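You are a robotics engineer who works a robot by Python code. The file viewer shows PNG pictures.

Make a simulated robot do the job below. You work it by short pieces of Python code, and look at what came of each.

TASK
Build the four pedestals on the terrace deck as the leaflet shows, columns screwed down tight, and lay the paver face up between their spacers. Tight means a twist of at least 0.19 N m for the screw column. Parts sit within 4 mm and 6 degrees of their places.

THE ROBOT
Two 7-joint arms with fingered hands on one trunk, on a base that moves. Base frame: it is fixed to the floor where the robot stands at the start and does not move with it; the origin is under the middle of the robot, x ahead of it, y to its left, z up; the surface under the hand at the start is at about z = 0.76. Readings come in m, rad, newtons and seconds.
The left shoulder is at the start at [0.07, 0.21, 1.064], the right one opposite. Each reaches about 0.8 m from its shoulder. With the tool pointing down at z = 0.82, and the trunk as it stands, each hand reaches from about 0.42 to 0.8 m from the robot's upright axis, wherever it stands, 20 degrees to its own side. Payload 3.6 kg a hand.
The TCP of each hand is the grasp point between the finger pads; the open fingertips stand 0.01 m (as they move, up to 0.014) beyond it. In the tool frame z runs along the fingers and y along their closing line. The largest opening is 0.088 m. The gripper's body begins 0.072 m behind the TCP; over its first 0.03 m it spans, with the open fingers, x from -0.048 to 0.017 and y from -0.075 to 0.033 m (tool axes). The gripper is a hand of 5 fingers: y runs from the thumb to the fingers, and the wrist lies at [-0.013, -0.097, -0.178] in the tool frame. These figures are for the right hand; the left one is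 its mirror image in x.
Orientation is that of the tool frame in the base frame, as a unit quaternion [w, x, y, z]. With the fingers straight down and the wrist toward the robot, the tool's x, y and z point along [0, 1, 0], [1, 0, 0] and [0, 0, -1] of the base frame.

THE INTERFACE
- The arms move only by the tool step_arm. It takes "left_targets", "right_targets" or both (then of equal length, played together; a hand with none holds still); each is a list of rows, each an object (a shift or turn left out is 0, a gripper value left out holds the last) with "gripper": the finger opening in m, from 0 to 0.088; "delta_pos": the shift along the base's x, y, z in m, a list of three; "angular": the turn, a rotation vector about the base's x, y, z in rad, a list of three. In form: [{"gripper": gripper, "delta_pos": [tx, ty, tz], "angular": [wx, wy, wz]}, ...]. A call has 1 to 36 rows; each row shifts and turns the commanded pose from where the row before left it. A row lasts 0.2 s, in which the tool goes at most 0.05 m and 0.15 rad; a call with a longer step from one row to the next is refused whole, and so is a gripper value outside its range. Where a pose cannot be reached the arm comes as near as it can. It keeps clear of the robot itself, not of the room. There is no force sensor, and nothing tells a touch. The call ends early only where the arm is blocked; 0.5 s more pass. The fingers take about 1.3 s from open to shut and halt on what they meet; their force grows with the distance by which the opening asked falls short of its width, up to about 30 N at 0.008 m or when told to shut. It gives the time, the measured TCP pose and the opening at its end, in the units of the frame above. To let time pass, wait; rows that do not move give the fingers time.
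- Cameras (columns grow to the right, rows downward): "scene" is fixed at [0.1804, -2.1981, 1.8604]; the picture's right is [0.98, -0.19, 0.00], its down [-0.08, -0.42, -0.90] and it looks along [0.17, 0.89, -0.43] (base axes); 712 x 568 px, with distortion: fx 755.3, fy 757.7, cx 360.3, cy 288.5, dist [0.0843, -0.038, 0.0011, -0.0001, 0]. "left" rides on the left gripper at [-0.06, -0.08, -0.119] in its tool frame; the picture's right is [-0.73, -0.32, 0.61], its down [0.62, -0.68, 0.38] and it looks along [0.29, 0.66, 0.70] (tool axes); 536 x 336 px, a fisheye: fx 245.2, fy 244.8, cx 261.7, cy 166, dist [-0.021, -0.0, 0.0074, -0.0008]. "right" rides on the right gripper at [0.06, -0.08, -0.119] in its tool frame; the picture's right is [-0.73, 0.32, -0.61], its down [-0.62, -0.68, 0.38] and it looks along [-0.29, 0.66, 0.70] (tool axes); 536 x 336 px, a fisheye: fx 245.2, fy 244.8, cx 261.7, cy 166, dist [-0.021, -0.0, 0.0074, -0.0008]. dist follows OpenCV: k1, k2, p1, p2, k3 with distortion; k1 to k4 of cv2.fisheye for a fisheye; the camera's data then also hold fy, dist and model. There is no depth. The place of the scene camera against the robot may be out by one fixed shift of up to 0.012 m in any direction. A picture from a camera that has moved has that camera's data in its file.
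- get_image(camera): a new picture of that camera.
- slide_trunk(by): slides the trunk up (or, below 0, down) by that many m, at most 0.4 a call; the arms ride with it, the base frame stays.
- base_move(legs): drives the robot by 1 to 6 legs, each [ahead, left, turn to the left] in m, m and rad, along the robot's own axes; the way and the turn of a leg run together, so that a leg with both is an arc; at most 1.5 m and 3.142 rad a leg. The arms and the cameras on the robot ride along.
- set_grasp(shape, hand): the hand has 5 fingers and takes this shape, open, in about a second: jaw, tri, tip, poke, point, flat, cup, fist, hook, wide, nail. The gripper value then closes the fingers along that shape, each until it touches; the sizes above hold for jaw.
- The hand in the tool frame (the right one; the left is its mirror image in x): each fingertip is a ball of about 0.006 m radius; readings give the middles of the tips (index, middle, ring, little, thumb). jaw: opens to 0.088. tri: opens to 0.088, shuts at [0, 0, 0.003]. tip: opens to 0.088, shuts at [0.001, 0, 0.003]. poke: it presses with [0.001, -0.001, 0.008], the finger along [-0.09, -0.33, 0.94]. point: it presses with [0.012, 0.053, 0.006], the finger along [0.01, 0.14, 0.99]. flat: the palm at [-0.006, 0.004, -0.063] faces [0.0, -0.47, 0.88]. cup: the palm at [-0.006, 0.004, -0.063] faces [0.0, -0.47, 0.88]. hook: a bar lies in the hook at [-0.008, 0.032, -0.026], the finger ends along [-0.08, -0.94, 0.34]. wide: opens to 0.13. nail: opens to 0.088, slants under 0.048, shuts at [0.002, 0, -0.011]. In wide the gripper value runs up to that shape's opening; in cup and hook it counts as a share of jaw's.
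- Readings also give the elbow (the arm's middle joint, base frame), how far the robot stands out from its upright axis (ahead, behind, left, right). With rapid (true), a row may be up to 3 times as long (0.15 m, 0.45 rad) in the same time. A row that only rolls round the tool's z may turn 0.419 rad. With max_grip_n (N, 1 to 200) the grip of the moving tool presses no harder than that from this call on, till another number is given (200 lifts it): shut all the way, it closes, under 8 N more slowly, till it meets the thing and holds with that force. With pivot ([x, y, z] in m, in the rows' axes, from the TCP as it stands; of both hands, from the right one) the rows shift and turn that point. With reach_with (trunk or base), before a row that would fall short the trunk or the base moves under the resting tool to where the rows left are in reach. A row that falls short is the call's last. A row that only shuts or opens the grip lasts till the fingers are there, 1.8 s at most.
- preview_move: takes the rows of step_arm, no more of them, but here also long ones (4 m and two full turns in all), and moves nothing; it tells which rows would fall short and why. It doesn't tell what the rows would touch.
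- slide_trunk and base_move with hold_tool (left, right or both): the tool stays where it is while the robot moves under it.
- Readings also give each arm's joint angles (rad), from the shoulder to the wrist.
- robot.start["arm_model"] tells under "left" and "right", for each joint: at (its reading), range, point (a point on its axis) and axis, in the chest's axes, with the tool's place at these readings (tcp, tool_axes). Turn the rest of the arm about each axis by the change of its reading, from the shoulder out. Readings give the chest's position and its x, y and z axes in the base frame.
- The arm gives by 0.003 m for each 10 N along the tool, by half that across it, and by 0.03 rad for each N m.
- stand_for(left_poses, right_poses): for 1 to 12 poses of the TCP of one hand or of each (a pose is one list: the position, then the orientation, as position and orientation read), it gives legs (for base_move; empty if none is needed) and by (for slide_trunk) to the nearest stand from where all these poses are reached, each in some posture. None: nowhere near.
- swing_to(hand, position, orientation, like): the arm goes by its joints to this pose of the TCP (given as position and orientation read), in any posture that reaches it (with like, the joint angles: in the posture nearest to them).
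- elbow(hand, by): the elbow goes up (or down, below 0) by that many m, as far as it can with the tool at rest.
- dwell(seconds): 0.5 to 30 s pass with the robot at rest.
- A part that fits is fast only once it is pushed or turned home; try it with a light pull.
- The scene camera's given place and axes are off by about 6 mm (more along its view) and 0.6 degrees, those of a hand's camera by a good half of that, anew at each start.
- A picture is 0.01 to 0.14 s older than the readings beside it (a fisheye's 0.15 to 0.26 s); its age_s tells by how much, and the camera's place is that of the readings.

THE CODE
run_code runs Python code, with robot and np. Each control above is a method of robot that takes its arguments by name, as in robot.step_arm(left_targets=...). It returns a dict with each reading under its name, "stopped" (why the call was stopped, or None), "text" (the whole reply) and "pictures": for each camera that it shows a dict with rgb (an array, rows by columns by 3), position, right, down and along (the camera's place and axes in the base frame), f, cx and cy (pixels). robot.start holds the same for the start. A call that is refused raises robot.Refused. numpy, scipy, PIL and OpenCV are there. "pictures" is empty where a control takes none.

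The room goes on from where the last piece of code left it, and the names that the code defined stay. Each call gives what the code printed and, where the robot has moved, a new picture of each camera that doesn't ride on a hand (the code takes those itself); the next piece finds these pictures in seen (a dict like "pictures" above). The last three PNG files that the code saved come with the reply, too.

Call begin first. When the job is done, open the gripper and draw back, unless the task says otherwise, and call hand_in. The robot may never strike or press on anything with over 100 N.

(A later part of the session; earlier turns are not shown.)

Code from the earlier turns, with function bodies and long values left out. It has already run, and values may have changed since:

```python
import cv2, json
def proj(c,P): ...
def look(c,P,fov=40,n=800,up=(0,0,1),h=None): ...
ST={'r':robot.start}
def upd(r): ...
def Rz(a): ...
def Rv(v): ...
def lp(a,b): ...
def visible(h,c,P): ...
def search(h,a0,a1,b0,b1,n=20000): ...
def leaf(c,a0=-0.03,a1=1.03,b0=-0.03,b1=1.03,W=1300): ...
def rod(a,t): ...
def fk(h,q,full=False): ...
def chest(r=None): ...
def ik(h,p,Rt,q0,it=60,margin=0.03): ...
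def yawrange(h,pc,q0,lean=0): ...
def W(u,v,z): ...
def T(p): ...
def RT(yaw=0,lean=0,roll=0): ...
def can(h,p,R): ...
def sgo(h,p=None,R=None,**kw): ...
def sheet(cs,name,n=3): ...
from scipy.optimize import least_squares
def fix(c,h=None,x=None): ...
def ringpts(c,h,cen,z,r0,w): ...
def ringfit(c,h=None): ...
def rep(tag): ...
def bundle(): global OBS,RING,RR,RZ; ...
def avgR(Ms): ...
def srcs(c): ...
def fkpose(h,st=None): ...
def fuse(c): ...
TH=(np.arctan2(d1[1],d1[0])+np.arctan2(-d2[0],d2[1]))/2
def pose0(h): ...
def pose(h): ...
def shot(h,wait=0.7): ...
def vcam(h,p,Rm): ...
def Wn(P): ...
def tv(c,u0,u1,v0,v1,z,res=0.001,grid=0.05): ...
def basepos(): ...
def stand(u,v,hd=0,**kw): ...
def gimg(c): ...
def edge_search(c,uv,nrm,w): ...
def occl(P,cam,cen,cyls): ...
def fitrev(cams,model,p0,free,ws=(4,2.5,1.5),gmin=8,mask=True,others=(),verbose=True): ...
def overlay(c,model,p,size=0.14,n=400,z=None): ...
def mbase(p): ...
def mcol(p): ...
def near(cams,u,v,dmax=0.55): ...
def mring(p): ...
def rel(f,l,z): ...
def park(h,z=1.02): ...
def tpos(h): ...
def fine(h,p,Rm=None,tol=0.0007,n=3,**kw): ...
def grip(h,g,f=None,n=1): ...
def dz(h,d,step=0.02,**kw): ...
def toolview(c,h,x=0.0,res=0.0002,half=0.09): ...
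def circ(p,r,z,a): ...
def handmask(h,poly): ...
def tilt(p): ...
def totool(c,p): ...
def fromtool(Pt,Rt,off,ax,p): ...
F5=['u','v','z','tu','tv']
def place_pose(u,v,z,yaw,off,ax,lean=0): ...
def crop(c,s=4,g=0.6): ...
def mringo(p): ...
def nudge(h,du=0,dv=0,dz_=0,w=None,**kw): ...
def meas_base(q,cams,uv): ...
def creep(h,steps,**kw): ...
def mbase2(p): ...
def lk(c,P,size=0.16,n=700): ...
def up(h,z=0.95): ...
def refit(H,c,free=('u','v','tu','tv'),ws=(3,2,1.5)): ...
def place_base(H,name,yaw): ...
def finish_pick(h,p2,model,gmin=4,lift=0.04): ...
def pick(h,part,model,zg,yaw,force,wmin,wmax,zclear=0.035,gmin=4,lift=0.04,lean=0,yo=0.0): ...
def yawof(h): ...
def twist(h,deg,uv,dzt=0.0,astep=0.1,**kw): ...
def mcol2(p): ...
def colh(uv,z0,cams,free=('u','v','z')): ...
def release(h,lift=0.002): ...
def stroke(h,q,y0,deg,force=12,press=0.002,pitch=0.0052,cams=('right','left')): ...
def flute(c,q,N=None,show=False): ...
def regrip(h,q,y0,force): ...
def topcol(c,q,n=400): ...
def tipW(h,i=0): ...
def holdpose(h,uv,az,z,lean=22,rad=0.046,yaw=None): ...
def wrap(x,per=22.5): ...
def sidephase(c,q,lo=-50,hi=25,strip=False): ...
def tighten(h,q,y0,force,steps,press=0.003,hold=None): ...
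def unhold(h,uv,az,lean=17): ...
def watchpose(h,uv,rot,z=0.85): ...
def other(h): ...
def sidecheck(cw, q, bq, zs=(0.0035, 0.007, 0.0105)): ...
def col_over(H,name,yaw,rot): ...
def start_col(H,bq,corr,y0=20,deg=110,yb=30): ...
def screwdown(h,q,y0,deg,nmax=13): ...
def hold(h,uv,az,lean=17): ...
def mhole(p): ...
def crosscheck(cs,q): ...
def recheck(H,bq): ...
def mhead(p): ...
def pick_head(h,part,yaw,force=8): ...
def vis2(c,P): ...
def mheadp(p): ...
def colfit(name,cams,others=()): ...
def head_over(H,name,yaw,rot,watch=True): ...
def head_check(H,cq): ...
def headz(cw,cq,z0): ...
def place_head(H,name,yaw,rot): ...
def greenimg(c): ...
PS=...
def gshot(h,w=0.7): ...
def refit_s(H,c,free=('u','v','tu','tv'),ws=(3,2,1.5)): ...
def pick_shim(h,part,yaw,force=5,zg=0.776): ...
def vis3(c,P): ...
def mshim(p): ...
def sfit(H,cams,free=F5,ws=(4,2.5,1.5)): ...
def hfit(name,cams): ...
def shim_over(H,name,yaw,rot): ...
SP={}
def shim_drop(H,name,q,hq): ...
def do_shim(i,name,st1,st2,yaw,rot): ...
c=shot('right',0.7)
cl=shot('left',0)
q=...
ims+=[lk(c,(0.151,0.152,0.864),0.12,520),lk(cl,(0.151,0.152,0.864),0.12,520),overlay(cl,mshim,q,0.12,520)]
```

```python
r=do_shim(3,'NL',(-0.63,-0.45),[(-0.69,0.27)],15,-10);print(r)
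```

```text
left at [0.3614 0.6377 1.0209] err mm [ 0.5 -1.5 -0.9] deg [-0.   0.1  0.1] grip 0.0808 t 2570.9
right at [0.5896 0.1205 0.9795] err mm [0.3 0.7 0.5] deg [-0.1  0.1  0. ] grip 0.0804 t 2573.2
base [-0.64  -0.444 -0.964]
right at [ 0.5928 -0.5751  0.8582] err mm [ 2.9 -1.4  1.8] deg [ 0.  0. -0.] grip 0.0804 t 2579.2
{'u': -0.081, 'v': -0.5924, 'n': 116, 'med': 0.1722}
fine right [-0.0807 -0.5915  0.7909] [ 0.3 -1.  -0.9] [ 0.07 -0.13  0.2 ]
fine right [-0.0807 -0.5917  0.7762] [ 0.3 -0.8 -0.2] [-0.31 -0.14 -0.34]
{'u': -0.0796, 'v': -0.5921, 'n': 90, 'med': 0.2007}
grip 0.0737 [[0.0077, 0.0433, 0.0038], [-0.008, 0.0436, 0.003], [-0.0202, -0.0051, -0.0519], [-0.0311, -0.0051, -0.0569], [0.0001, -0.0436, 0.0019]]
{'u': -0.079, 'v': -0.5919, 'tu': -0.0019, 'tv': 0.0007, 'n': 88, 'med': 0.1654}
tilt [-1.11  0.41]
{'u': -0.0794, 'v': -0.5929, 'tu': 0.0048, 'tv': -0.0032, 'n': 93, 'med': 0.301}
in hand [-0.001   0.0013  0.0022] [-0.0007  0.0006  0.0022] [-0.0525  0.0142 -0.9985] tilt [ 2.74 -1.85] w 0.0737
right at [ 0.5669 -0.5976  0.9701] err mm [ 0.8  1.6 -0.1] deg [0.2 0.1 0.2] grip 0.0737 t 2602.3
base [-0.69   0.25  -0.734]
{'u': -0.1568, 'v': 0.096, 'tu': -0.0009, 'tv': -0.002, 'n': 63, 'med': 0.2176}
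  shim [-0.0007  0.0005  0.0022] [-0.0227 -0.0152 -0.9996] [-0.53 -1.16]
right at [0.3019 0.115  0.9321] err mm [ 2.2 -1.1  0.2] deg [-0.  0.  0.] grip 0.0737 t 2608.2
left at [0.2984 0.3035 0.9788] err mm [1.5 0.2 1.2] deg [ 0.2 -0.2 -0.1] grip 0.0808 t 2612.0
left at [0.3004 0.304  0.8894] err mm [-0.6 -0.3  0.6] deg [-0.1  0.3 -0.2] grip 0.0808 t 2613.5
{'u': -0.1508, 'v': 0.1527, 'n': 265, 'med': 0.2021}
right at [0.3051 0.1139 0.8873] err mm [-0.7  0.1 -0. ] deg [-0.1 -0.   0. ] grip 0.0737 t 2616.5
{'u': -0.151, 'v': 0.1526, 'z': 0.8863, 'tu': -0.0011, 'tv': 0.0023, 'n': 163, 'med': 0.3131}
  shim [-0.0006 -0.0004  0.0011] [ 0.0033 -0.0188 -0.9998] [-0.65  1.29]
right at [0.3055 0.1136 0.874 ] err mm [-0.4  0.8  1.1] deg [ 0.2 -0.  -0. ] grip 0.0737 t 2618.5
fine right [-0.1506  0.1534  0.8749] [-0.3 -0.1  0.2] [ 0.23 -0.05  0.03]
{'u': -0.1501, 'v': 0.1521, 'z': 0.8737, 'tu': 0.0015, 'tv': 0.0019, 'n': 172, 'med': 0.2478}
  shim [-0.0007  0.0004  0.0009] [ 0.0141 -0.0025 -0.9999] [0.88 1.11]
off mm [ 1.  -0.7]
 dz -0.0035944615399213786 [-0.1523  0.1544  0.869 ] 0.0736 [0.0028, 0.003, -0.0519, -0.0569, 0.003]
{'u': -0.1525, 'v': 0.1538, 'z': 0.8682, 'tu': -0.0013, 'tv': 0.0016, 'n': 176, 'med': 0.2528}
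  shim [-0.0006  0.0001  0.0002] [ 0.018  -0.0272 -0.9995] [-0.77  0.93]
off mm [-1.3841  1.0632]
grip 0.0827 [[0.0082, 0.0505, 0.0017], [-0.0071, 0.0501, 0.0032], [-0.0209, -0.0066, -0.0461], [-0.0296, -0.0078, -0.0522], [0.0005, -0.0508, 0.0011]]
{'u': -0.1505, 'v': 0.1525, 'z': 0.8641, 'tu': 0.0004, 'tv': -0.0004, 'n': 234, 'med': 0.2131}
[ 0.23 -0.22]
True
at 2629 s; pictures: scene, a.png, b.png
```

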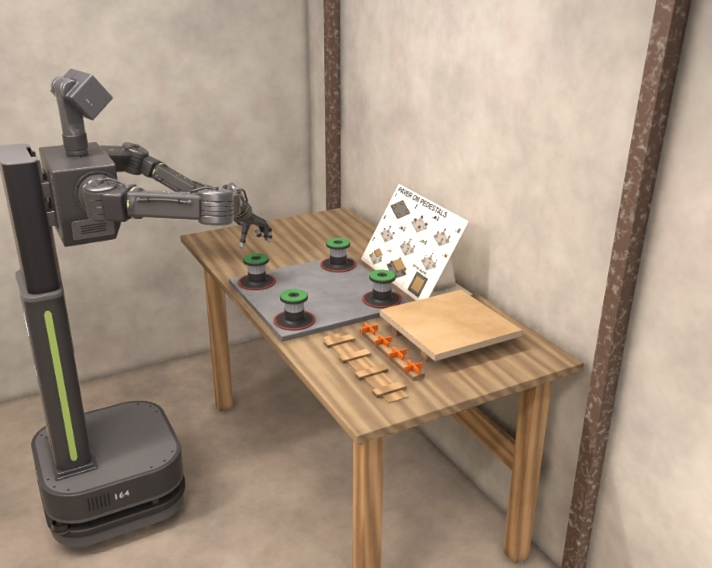

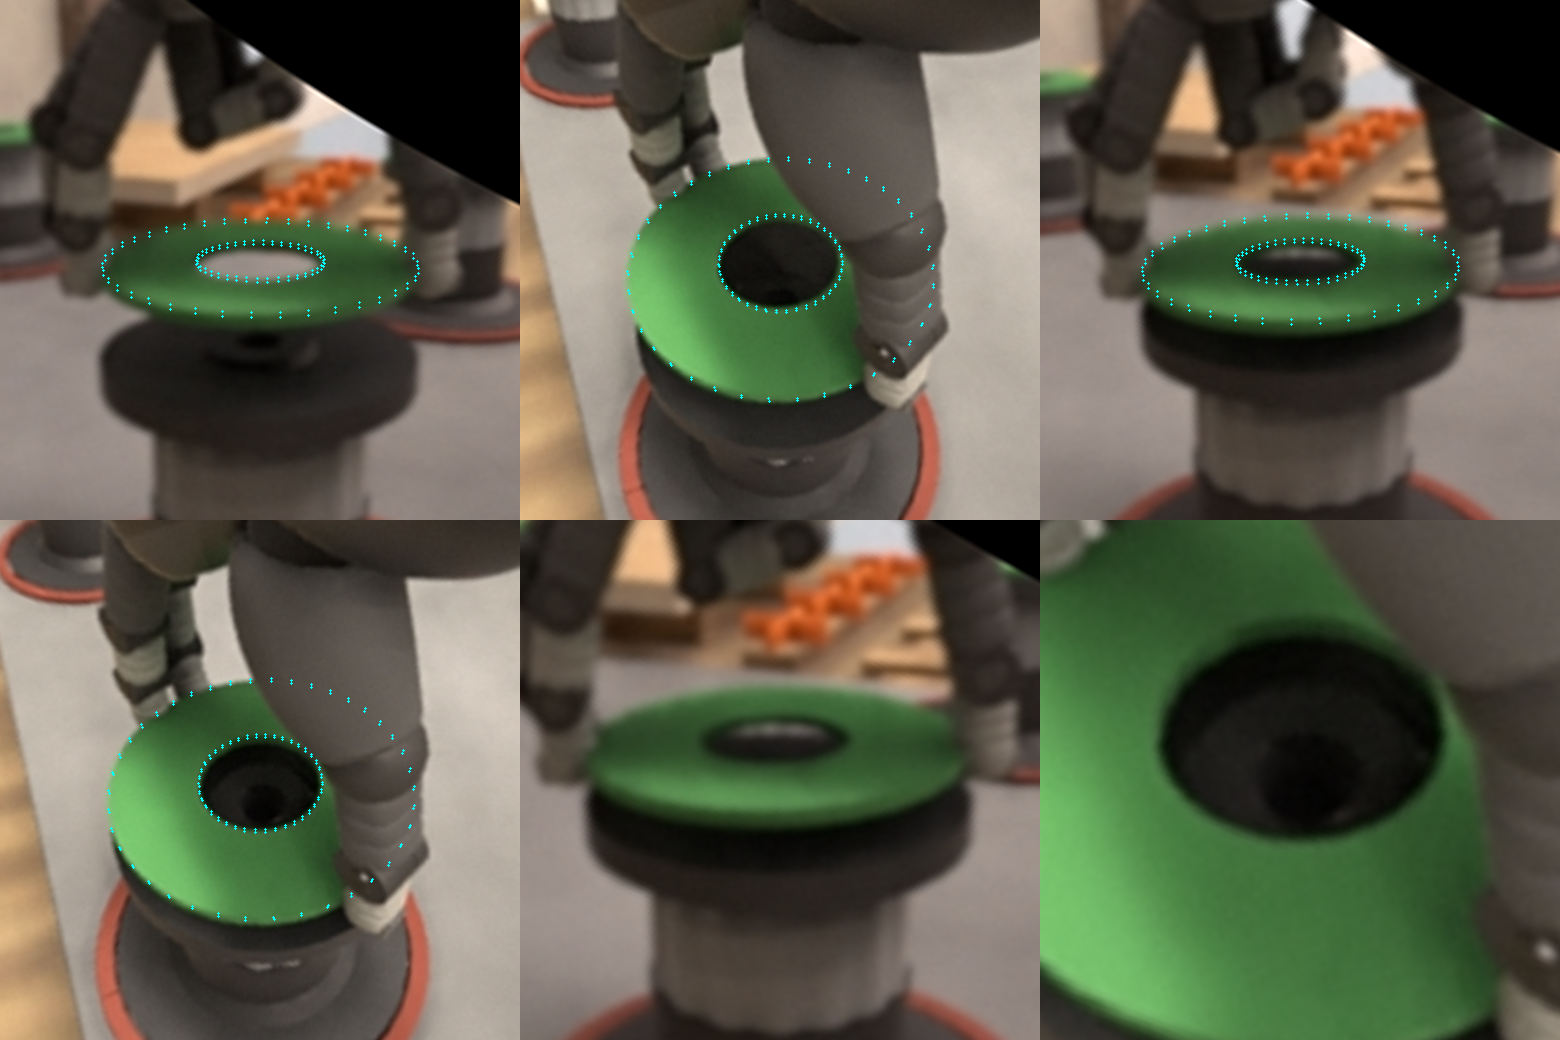

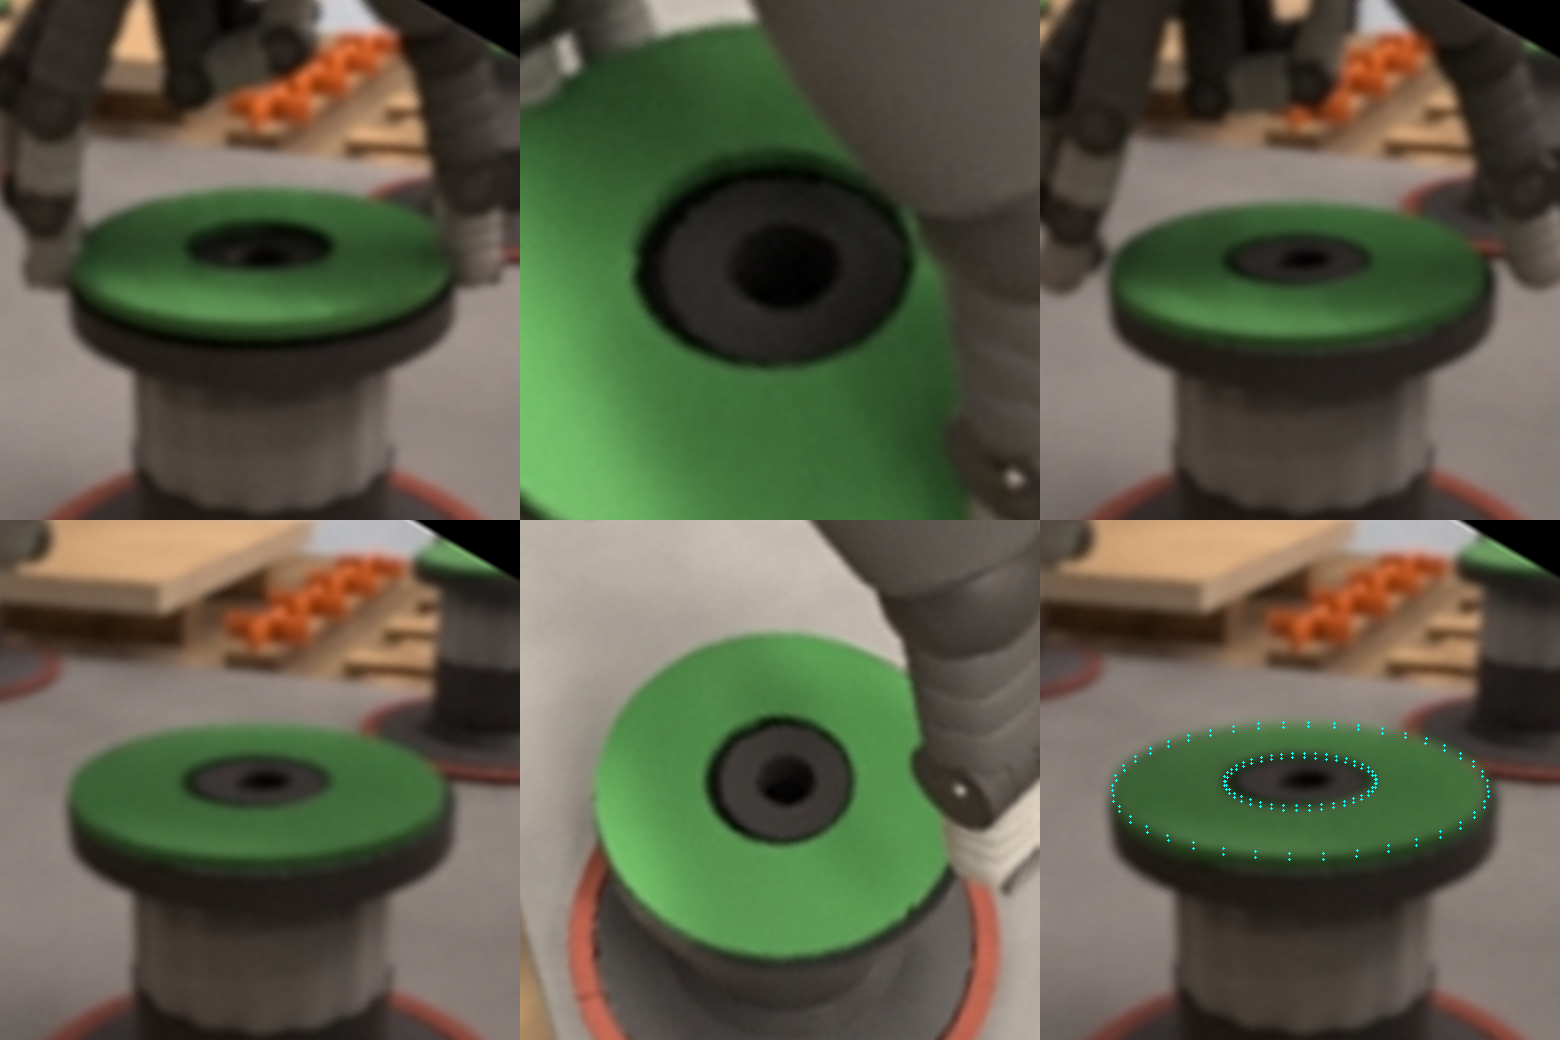

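```python
up('right',0.98);up('left',0.99);park('left');sgo('right',rel(0.53,-0.2,0.98),RT(30,0))
upd(robot.set_grasp(shape='tip',hand='right'))
stand(-0.56,-0.22)
print(ST['r']['right_fingertips'])
SX=[]
for (u,v,z,yaw,lean) in [(0.02,-0.33,0.87,45,0),(0.02,-0.41,0.87,45,0),(0.02,-0.49,0.87,45,0),(0.02,-0.56,0.87,45,0),(0.02,-0.47,0.87,0,0),(0.02,-0.36,0.87,0,0)]:
    if sgo('right',W(u,v,z),RT(yaw,lean),step=0.02): SX.append(shot('right'))
sheet(SX,'a.png',3)
sheet([lk(SX[0],(0.02,-0.31,0.785),0.11,520),lk(SX[1],(0.02,-0.39,0.785),0.11,520),lk(SX[2],(0.02,-0.47,0.785),0.11,520),lk(SX[3],(0.02,-0.55,0.785),0.11,520),lk(SX[4],(0.02,-0.47,0.785),0.11,520),lk(SX[5],(0.02,-0.31,0.785),0.11,520)],'b.png',3)
```

```text
left at [0.1118 0.5265 1.0184] err mm [-2.8 -1.1  1.6] deg [ 0.3 -0.1  0.4] grip 0.0808 t 2634.1
right at [0.3266 0.0073 0.9829] err mm [ 0.5 -1.1 -2.9] deg [-0.2 -0.2  0.1] grip 0.0827 t 2636.0
base [-0.552 -0.216  0.583]
[[0.0006, 0.049, 0.0023], [-0.0069, -0.003, -0.0391], [-0.0209, -0.0066, -0.0461], [-0.0296, -0.0078, -0.0522], [0.0009, -0.0508, 0.001]]
right at [ 0.6151 -0.2952  0.8699] err mm [-2.3 -0.6  0.1] deg [ 0.2 -0.5  0. ] grip 0.0824 t 2642.1
right at [ 0.6358 -0.3736  0.871 ] err mm [ 1.   1.5 -1. ] deg [-0.3  0.3  0. ] grip 0.0824 t 2644.3
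right at [ 0.66   -0.4481  0.869 ] err mm [ 0.7 -0.4  1. ] deg [ 0.1  0.1 -0. ] grip 0.0824 t 2646.4
right at [ 0.6789 -0.5159  0.8691] err mm [2.8 0.6 0.9] deg [-0.4 -0.3  0. ] grip 0.0824 t 2648.4
right at [ 0.6575 -0.4296  0.8704] err mm [-2.8  0.3 -0.4] deg [ 0.3  0.1 -0. ] grip 0.0824 t 2651.1
right at [ 0.6224 -0.3244  0.8681] err mm [-0.6  0.   1.9] deg [-0.  0.  0.] grip 0.0824 t 2653.5
at 2654 s; pictures: scene, a.png, b.png
```

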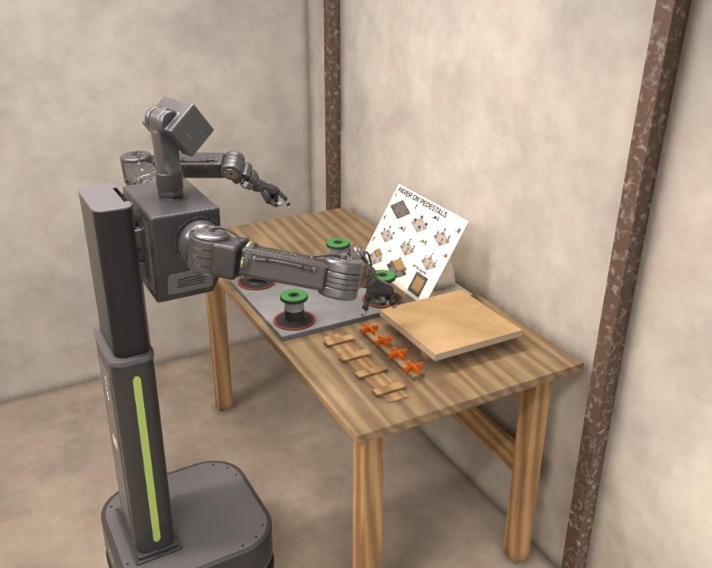

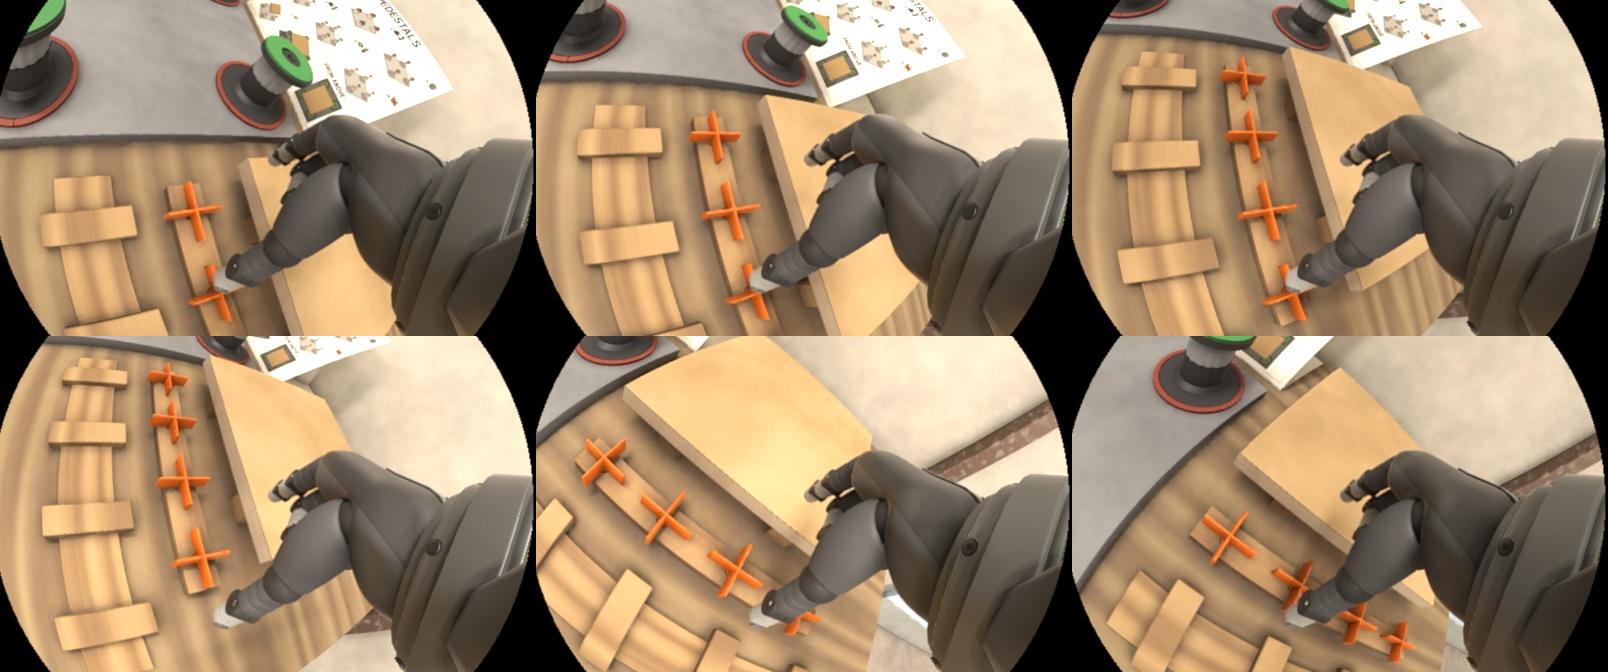

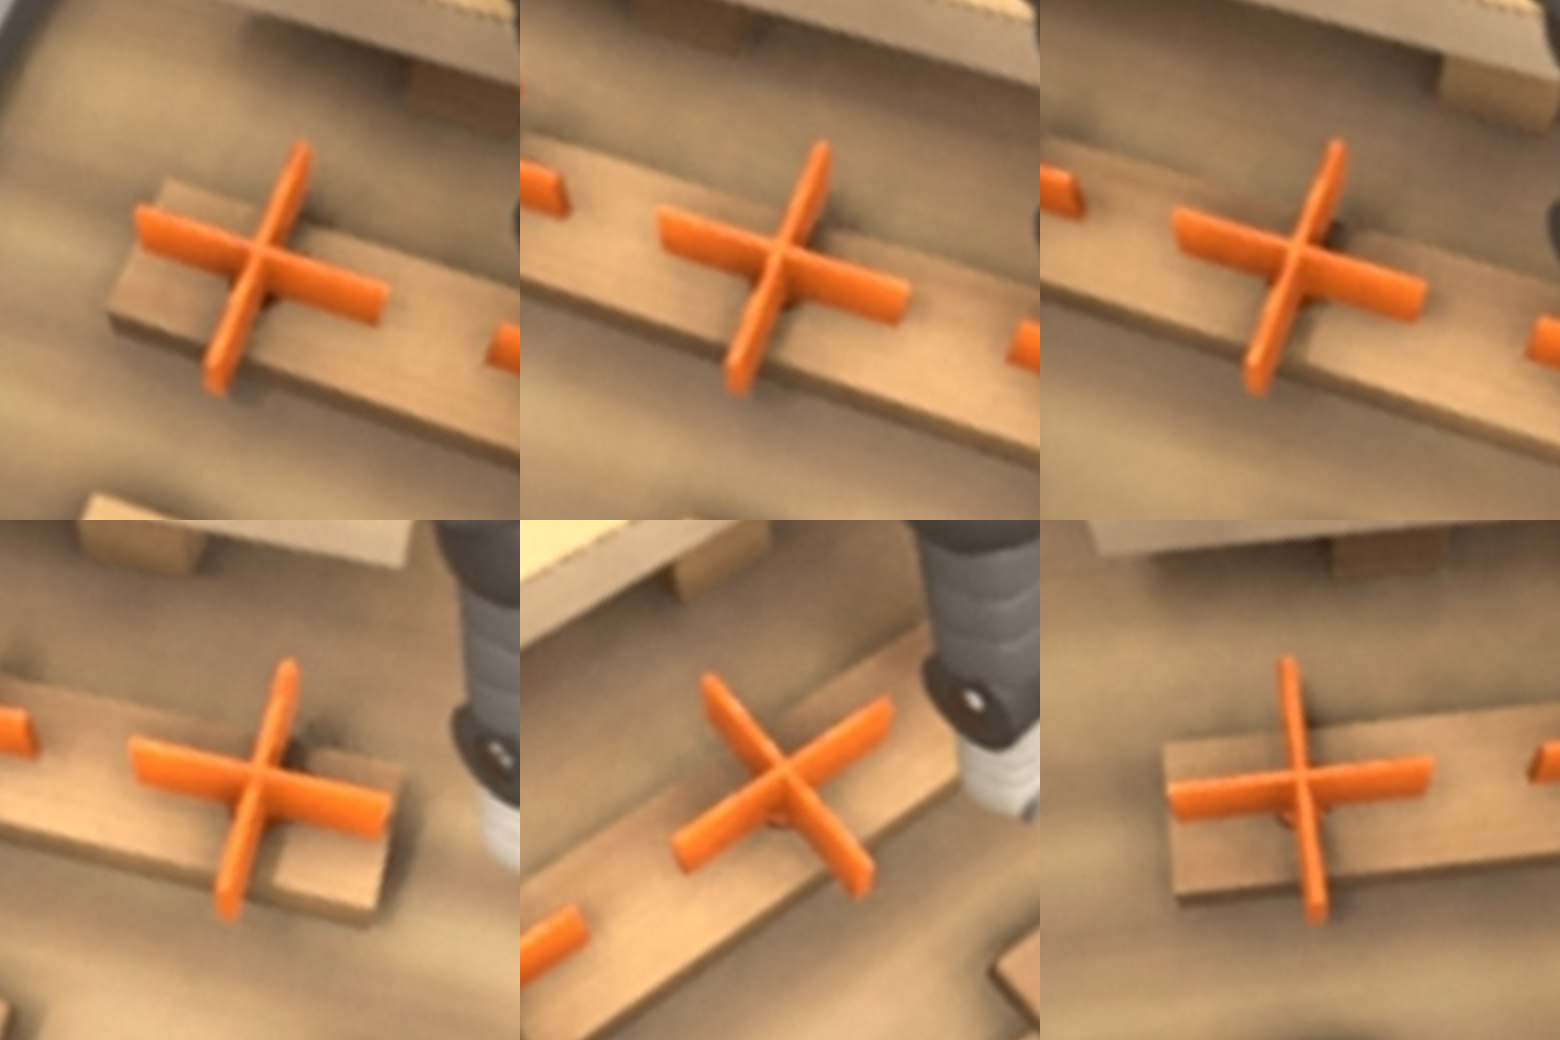

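```python
# low side views
for (u,v,z,yaw,lean) in [(-0.07,-0.50,0.86,-5,30),(-0.07,-0.50,0.805,-5,30),(-0.07,-0.60,0.805,-5,30)]:
    P,Rm=W(u,v,z),RT(yaw,lean);print(T(P+Rm@[0.06,-0.08,-0.119]),T(P+Rm@[0,-0.05,0]),can('right',P,Rm))
```

```text
[-0.1931 -0.429   0.9231] [-0.1131 -0.4962  0.835 ] (True, 'every row is in reach')
[-0.1931 -0.429   0.8681] [-0.1131 -0.4962  0.78  ] (True, 'every row is in reach')
[-0.1931 -0.529   0.8681] [-0.1131 -0.5962  0.78  ] (True, 'every row is in reach')
at 2654 s; pictures: scene
```

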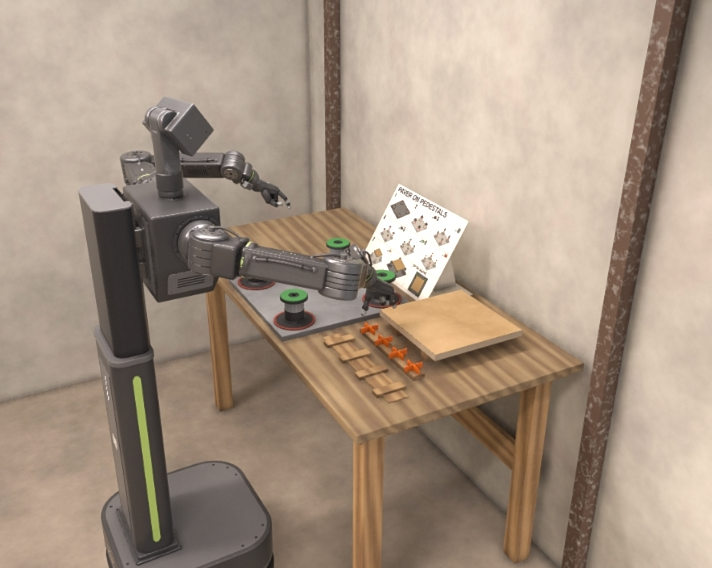

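```python
grip('right',0.03)
for (u,v,z,yaw,lean) in [(-0.07,-0.46,0.87,-5,30),(-0.07,-0.46,0.815,-5,30),(-0.07,-0.60,0.815,-5,30)]:
    if sgo('right',W(u,v,z),RT(yaw,lean),step=0.015) and z<0.85: SX.append(shot('right'))
sheet(SX[-2:],'a.png',2)
sheet([lk(SX[-2],(0.02,-0.31,0.785),0.11,520),lk(SX[-2],(0.02,-0.39,0.785),0.11,520),lk(SX[-1],(0.02,-0.47,0.785),0.11,520),lk(SX[-1],(0.02,-0.39,0.785),0.11,520)],'b.png',2)
```

```text
grip 0.0306 [[-0.0002, 0.0207, 0.0031], [-0.0069, -0.003, -0.0391], [-0.0209, -0.006, -0.0472], [-0.0296, -0.0078, -0.0522], [0.0003, -0.0223, 0.0032]]
right at [ 0.5639 -0.4458  0.8724] err mm [ 2.  -0.9 -2.4] deg [-0.  -0.3 -0.4] grip 0.0307 t 2659.0
right at [ 0.5652 -0.4474  0.814 ] err mm [0.6 0.7 1. ] deg [0.1 0.1 0.2] grip 0.0307 t 2660.3
right at [ 0.6095 -0.5791  0.8152] err mm [-1.8 -1.3 -0.2] deg [-0.4  0.1  0.1] grip 0.0307 t 2663.5
at 2664 s; pictures: scene, a.png, b.png
```

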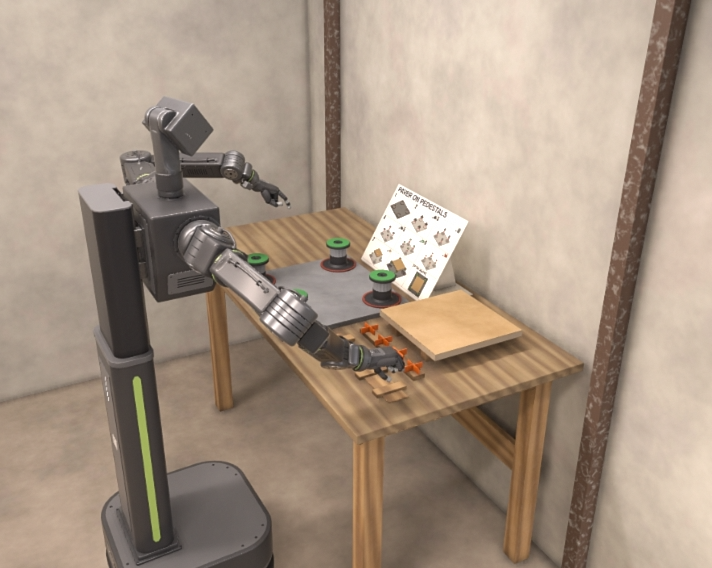

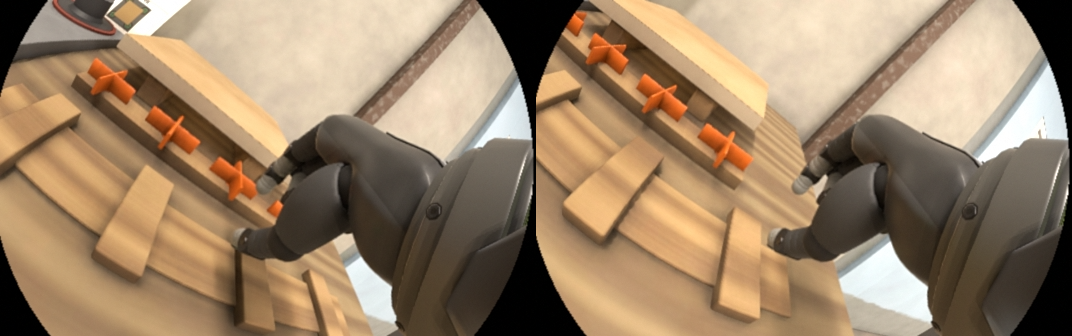

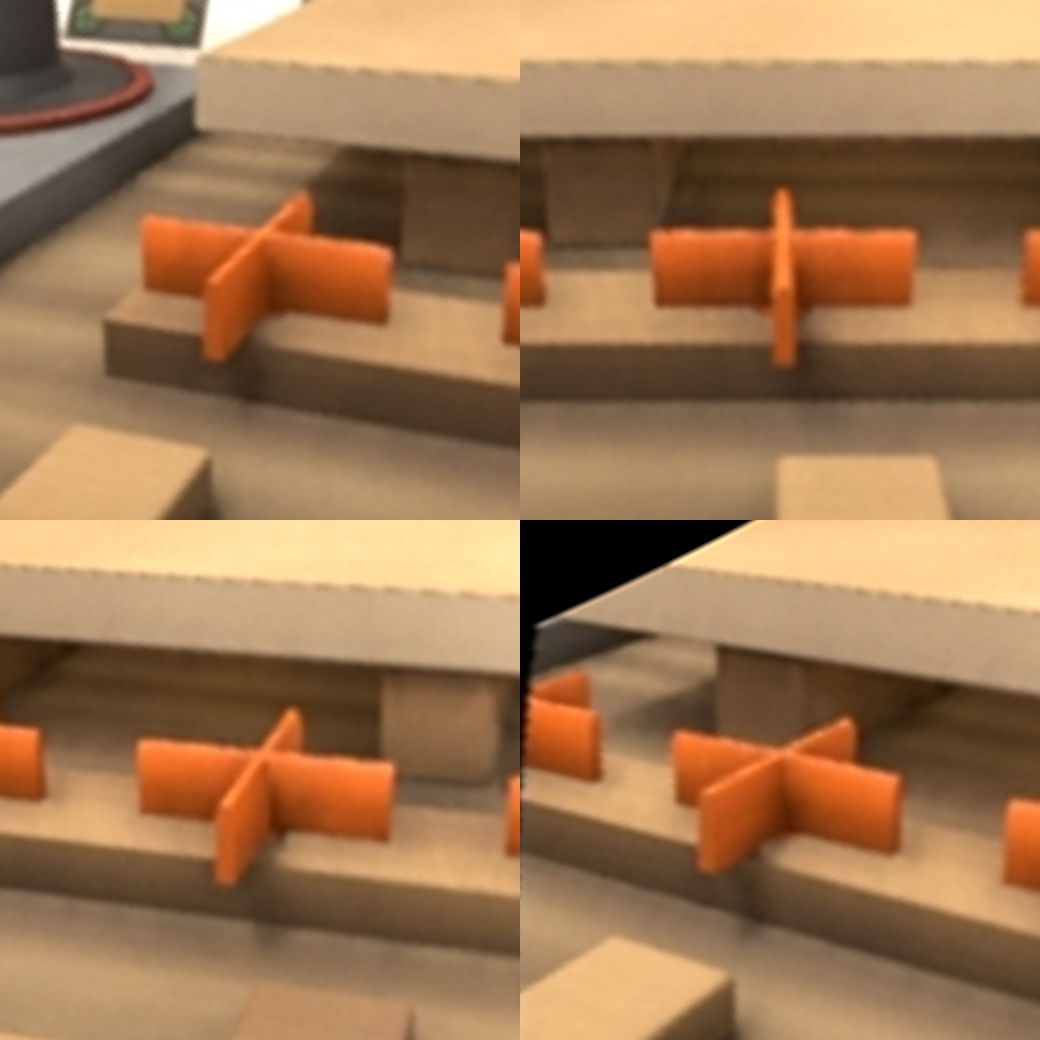

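```python
from scipy.spatial import ConvexHull
def orimg(c):
    c=dict(c);im=c['rgb'].astype(np.float32);g=np.clip(im[...,0]-1.15*im[...,1],-0,None);c['fl']=np.dstack([g,g,g])*0.7+np.sqrt(im+4)*3;return c
def xparts(p,pin=False):
    L,h,t,tt,hc=p['L'],p['h'],p['t'],p['tt'],p['hc']
    sec=[(-t/2,0),(t/2,0),(t/2,hc),(tt/2,h),(-tt/2,h),(-t/2,hc)]
    A=np.array([(s*L,y,z) for s in(-1,1) for y,z in sec]);B=A[:,[1,0,2]]
    out=[A,B]
    if pin:
        a=np.arange(12)*np.pi/6;out.append(np.array([(r*np.cos(x),r*np.sin(x),z) for r,z in((p['rp'],0),(p['rp2'],-p['lp'])) for x in a]))
    Rm=Rv([-p.get('tv',0)*10,p.get('tu',0)*10,0])@Rz(p['yw']*10)
    return [x@Rm.T+[p['u'],p['v'],p['z']] for x in out]
def xsamples(c,p,pin=False,parts=xparts,ds=0.0025,marg=0.0012):
    cam=T(c['position']);prt=parts(p,pin);cen=np.mean(prt[0],0);a=cen-cam;D=np.linalg.norm(a);a/=D;r=np.cross(a,[0.3,0.1,1]);r/=np.linalg.norm(r);d=np.cross(a,r)
    pj=lambda X:np.c_[(X-cam)@r,(X-cam)@d]/((X-cam)@a)[:,None]*D
    hs=[ConvexHull(pj(X)) for X in prt];out=[]
    for k,(X,H) in enumerate(zip(prt,hs)):
        vs=H.vertices
        for i,j in zip(vs,np.roll(vs,-1)):
            l=np.linalg.norm(H.points[i]-H.points[j])
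            if l<0.0015:continue
            n=max(1,int(l/ds));s=(np.arange(n)+0.5)/n;Q=pj(X[i]+s[:,None]*(X[j]-X[i]));ok=np.ones(n,bool)
            for m,H2 in enumerate(hs):
                if m!=k: ok&=(Q@H2.equations[:,:2].T+H2.equations[:,2]).max(1)>marg
            out+=[(k,i,j,x) for x in s[ok]]
    return np.array(out)
def xpts(p,S,pin=False,parts=xparts,e=0):
    prt=parts(p,pin);off=np.cumsum([0]+[len(x) for x in prt]);X=np.vstack(prt);k=S[:,0].astype(int)
    A=X[off[k]+S[:,1].astype(int)];B=X[off[k]+S[:,2].astype(int)];return A+(S[:,3:4]+e)*(B-A)
def fitx(cams,p0,free,ws=(4,2.5,1.5),gmin=10,mask=None,pin=False,parts=xparts,verbose=True,img=orimg,**kw):
    p=dict(p0);cams=[img(c) for c in cams]
    for w in ws:
        obs=[]
        for c in cams:
            S=xsamples(c,p,pin,parts,**kw);P=Wn(xpts(p,S,pin,parts));ok=(mask or vis2)(c,P);S=S[ok]
            if len(S)<3:continue
            uv=proj(c,Wn(xpts(p,S,pin,parts)));t=proj(c,Wn(xpts(p,S,pin,parts,0.01)))-uv;t/=np.linalg.norm(t,axis=1)[:,None];n=np.c_[t[:,1],-t[:,0]]
            # sign: outward = falling orangeness
            s,g=edge_search(c,uv,n,w);k=g>gmin
            if k.sum()>=3:obs.append((c,S[k],uv[k]+n[k]*s[k,None],n[k],np.minimum(g[k]/25,1)))
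        def f(x):
            q=dict(p);q.update(zip(free,x))
            return np.concatenate([((proj(c,Wn(xpts(q,S,pin,parts)))-e)*n).sum(1)*g for c,S,e,n,g in obs]+[(np.array(x)-[p0[k] for k in free])/0.005])
        s=least_squares(f,[p[k] for k in free],loss='cauchy',f_scale=0.5,x_scale=0.001);p.update(zip(free,map(float,s.x)))
    p['n']=len(s.fun);p['med']=float(np.median(np.abs(s.fun)))
    if verbose:print({k:(round(np.degrees(p[k]*10),2) if k in('yw','tu','tv') else round(p[k],4)) for k in list(free)+['n','med']})
    return p
def xover(c,p,size=0.1,n=400,pin=False,parts=xparts):
    P=W(p['u'],p['v'],p['z']+0.005);d=np.linalg.norm(P-c['position']);up_=(0,0,1) if abs((P-c['position'])[2])/d<0.95 else Rz(TH)[:,0]
    v=look(c,P,np.degrees(size/d),n,up=up_);im=v['rgb'].copy();S=xsamples(c,p,pin,parts)
    for x in proj(v,Wn(xpts(p,S,pin,parts))):cv2.circle(im,(int(round(x[0])),int(round(x[1]))),1,(0,255,255),-1)
    return im
# start from the top centres
def topc(c,P0):
    return
PX=dict(u=0.02,v=-0.39,z=0.774,yw=0,tu=0,tv=0,L=0.028,h=0.016,t=0.004,tt=0.0015,hc=0.011,rp=0.005,rp2=0.005,lp=0.01)
XS=[]
for v in(-0.3095,-0.3895,-0.4695,-0.5495):
    cams=[c for c in SX if vis2(c,W(0.02,v,0.785)[None])[0]]
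    p=fitx(cams,dict(PX,v=v),['u','v','z','yw'],ws=(6,4,2.5));p=fitx(cams,p,['u','v','z','yw','tu','tv','L','h','t','tt'],ws=(2.5,1.5,1.2));XS.append(p)
sheet([xover(c,XS[1]) for c in SX],'a.png',4)
```

```text
{'u': 0.0197, 'v': -0.3102, 'z': 0.7759, 'yw': np.float64(-0.04), 'n': 487, 'med': 0.2513}
{'u': 0.0197, 'v': -0.3102, 'z': 0.7754, 'yw': np.float64(-0.01), 'tu': np.float64(0.06), 'tv': np.float64(0.08), 'L': 0.0278, 'h': 0.0165, 't': 0.0042, 'tt': 0.0018, 'n': 494, 'med': 0.2173}
{'u': 0.0195, 'v': -0.3902, 'z': 0.7761, 'yw': np.float64(0.24), 'n': 459, 'med': 0.3074}
{'u': 0.0195, 'v': -0.3903, 'z': 0.7757, 'yw': np.float64(-0.03), 'tu': np.float64(-0.52), 'tv': np.float64(0.6), 'L': 0.0278, 'h': 0.0159, 't': 0.004, 'tt': 0.0031, 'n': 466, 'med': 0.2438}
{'u': 0.0193, 'v': -0.4703, 'z': 0.7764, 'yw': np.float64(0.21), 'n': 336, 'med': 0.3374}
{'u': 0.019, 'v': -0.4703, 'z': 0.7756, 'yw': np.float64(0.07), 'tu': np.float64(-0.41), 'tv': np.float64(0.01), 'L': 0.0279, 'h': 0.0161, 't': 0.0031, 'tt': 0.0039, 'n': 353, 'med': 0.2087}
{'u': 0.019, 'v': -0.55, 'z': 0.7761, 'yw': np.float64(0.31), 'n': 206, 'med': 0.2821}
{'u': 0.0192, 'v': -0.5497, 'z': 0.7761, 'yw': np.float64(0.25), 'tu': np.float64(-0.79), 'tv': np.float64(-0.29), 'L': 0.0279, 'h': 0.0157, 't': 0.0049, 'tt': 0.003, 'n': 216, 'med': 0.2317}
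at 2664 s; pictures: a.png
```

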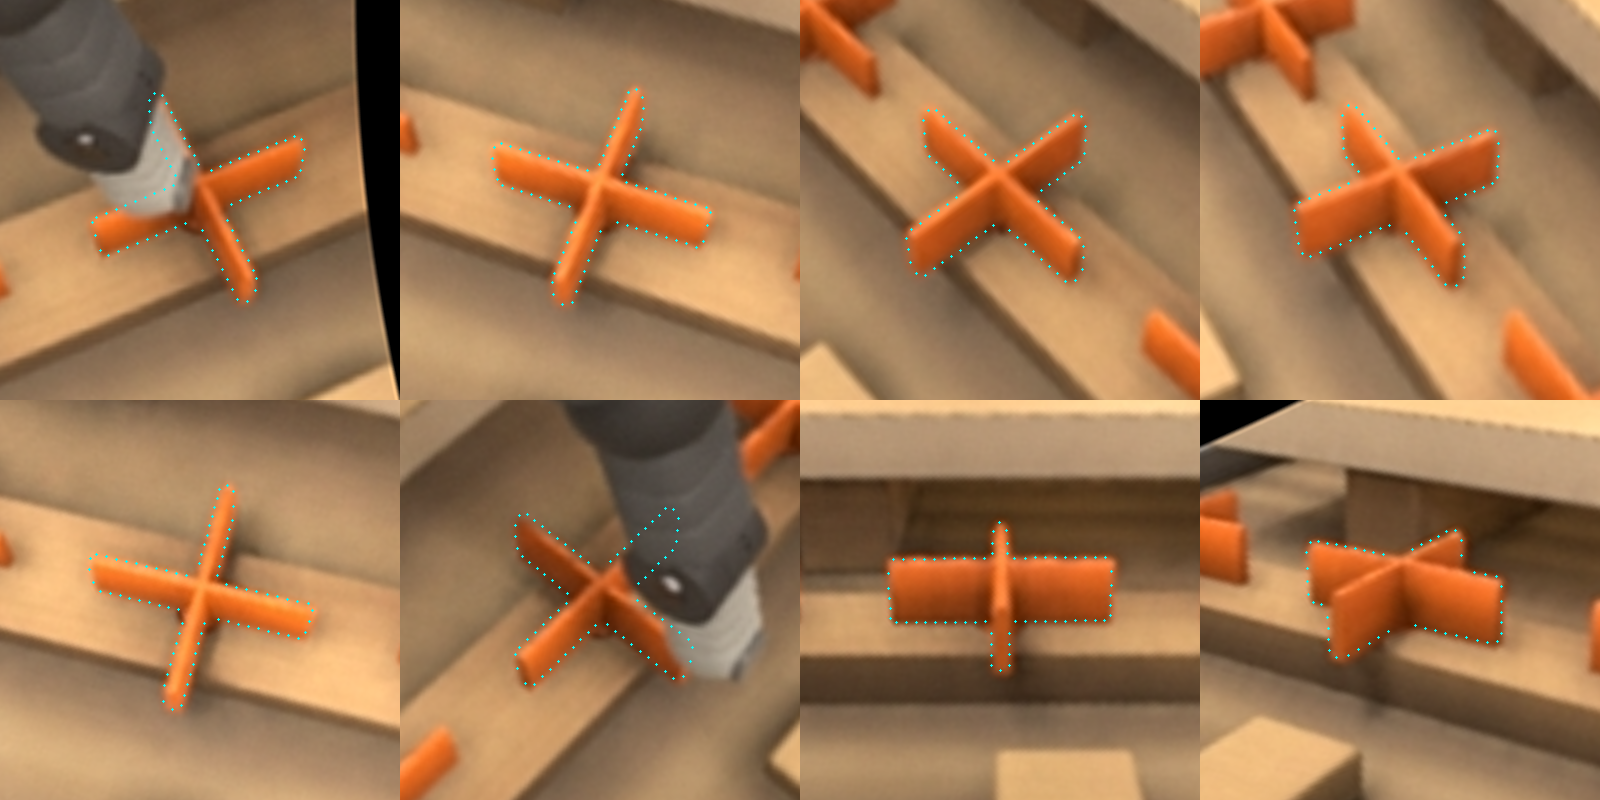

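```python
PX.update(L=0.0278,h=0.0162,t=0.004,tt=0.0022,z=0.7757)
def bverts(p):
    a,b,h=p['a'],p['b'],p['h'];X=np.array([(i*a,j*b,k*h) for i in(-1,1) for j in(-1,1) for k in(0,1)])
    Rm=Rv([-p.get('tv',0)*10,p.get('tu',0)*10,0])@Rz(p['yw']*10);return X@Rm.T+[p['u'],p['v'],p['z']],Rm
BE=[(i,j) for i in range(8) for j in range(i+1,8) if bin(i^j).count('1')==1]
def bsamples(c,p,ds=0.006):
    X,Rm=bverts(p);cam=T(c['position']);out=[]
    for i,j in BE:
        vis=False
        for bit,ax in((4,0),(2,1),(1,2)):
            if (i^j)&bit:continue
            n=Rm[:,ax]*(1 if i&bit else -1);d=cam-X[i]
            if n@d>0.05*np.linalg.norm(d):vis=True
        if vis:
            l=np.linalg.norm(X[i]-X[j]);n=max(3,int(l/ds));out+=[(i,j,(k+0.5)/n) for k in range(n)]
    return np.array(out)
def bpts(p,S,e=0):
    X,_=bverts(p);A=X[S[:,0].astype(int)];B=X[S[:,1].astype(int)];return A+(S[:,2:3]+e)*(B-A)
def fitb(cams,p0,free,ws=(4,2.5,1.5),gmin=6,mask=None,verbose=True,ds=0.006):
    p=dict(p0)
    for w in ws:
        obs=[]
        for c in cams:
            S=bsamples(c,p,ds);P=Wn(bpts(p,S));ok=(mask or vis2)(c,P)&(((P-c['position'])@c['along'])>0.02);S=S[ok]
            if len(S)<3:continue
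            uv=proj(c,Wn(bpts(p,S)));t=proj(c,Wn(bpts(p,S,0.003)))-uv;t/=np.linalg.norm(t,axis=1)[:,None];n=np.c_[t[:,1],-t[:,0]]
            s,g=edge_search(c,uv,n,w);k=g>gmin
            if k.sum()>=3:obs.append((c,S[k],uv[k]+n[k]*s[k,None],n[k],np.minimum(g[k]/20,1)))
        def f(x):
            q=dict(p);q.update(zip(free,x))
            return np.concatenate([((proj(c,Wn(bpts(q,S)))-e)*n).sum(1)*g for c,S,e,n,g in obs]+[(np.array(x)-[p0[k] for k in free])/0.01])
        s=least_squares(f,[p[k] for k in free],loss='cauchy',f_scale=0.5,x_scale=0.001);p.update(zip(free,map(float,s.x)))
    p['n']=len(s.fun);p['med']=float(np.median(np.abs(s.fun)))
    if verbose:print({k:(round(float(np.degrees(p[k]*10)),2) if k in('yw','tu','tv') else round(p[k],4)) for k in list(free)+['n','med']})
    return p
def bover(c,p,sc=1.5):
    im=cv2.resize(c['rgb'],None,fx=sc,fy=sc,interpolation=cv2.INTER_CUBIC);S=bsamples(c,p,0.012);P=Wn(bpts(p,S));P=P[((P-c['position'])@c['along'])>0.02]
    for x in (proj(c,P)+0.5)*sc-0.5:cv2.circle(im,(int(round(x[0])),int(round(x[1]))),1,(0,0,255),-1)
    return im
PV=dict(u=0.22,v=-0.42,z=0.792,a=0.15,b=0.15,h=0.02,yw=0,tu=0,tv=0)
PV=fitb(SX,PV,['u','v','z','h'],ws=(8,5,3));PV=fitb(SX,PV,['u','v','z','h','yw','b'],ws=(3,2,1.5))
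sheet([bover(SX[i],PV) for i in(1,3,4,5,6,7)],'a.png',2)
```

```text
{'u': 0.2254, 'v': -0.4209, 'z': 0.7958, 'h': 0.0198, 'n': 1211, 'med': 0.2353}
{'u': 0.2252, 'v': -0.4199, 'z': 0.7959, 'h': 0.0199, 'yw': 0.03, 'b': 0.1486, 'n': 1197, 'med': 0.2057}
at 2664 s; pictures: a.png
```

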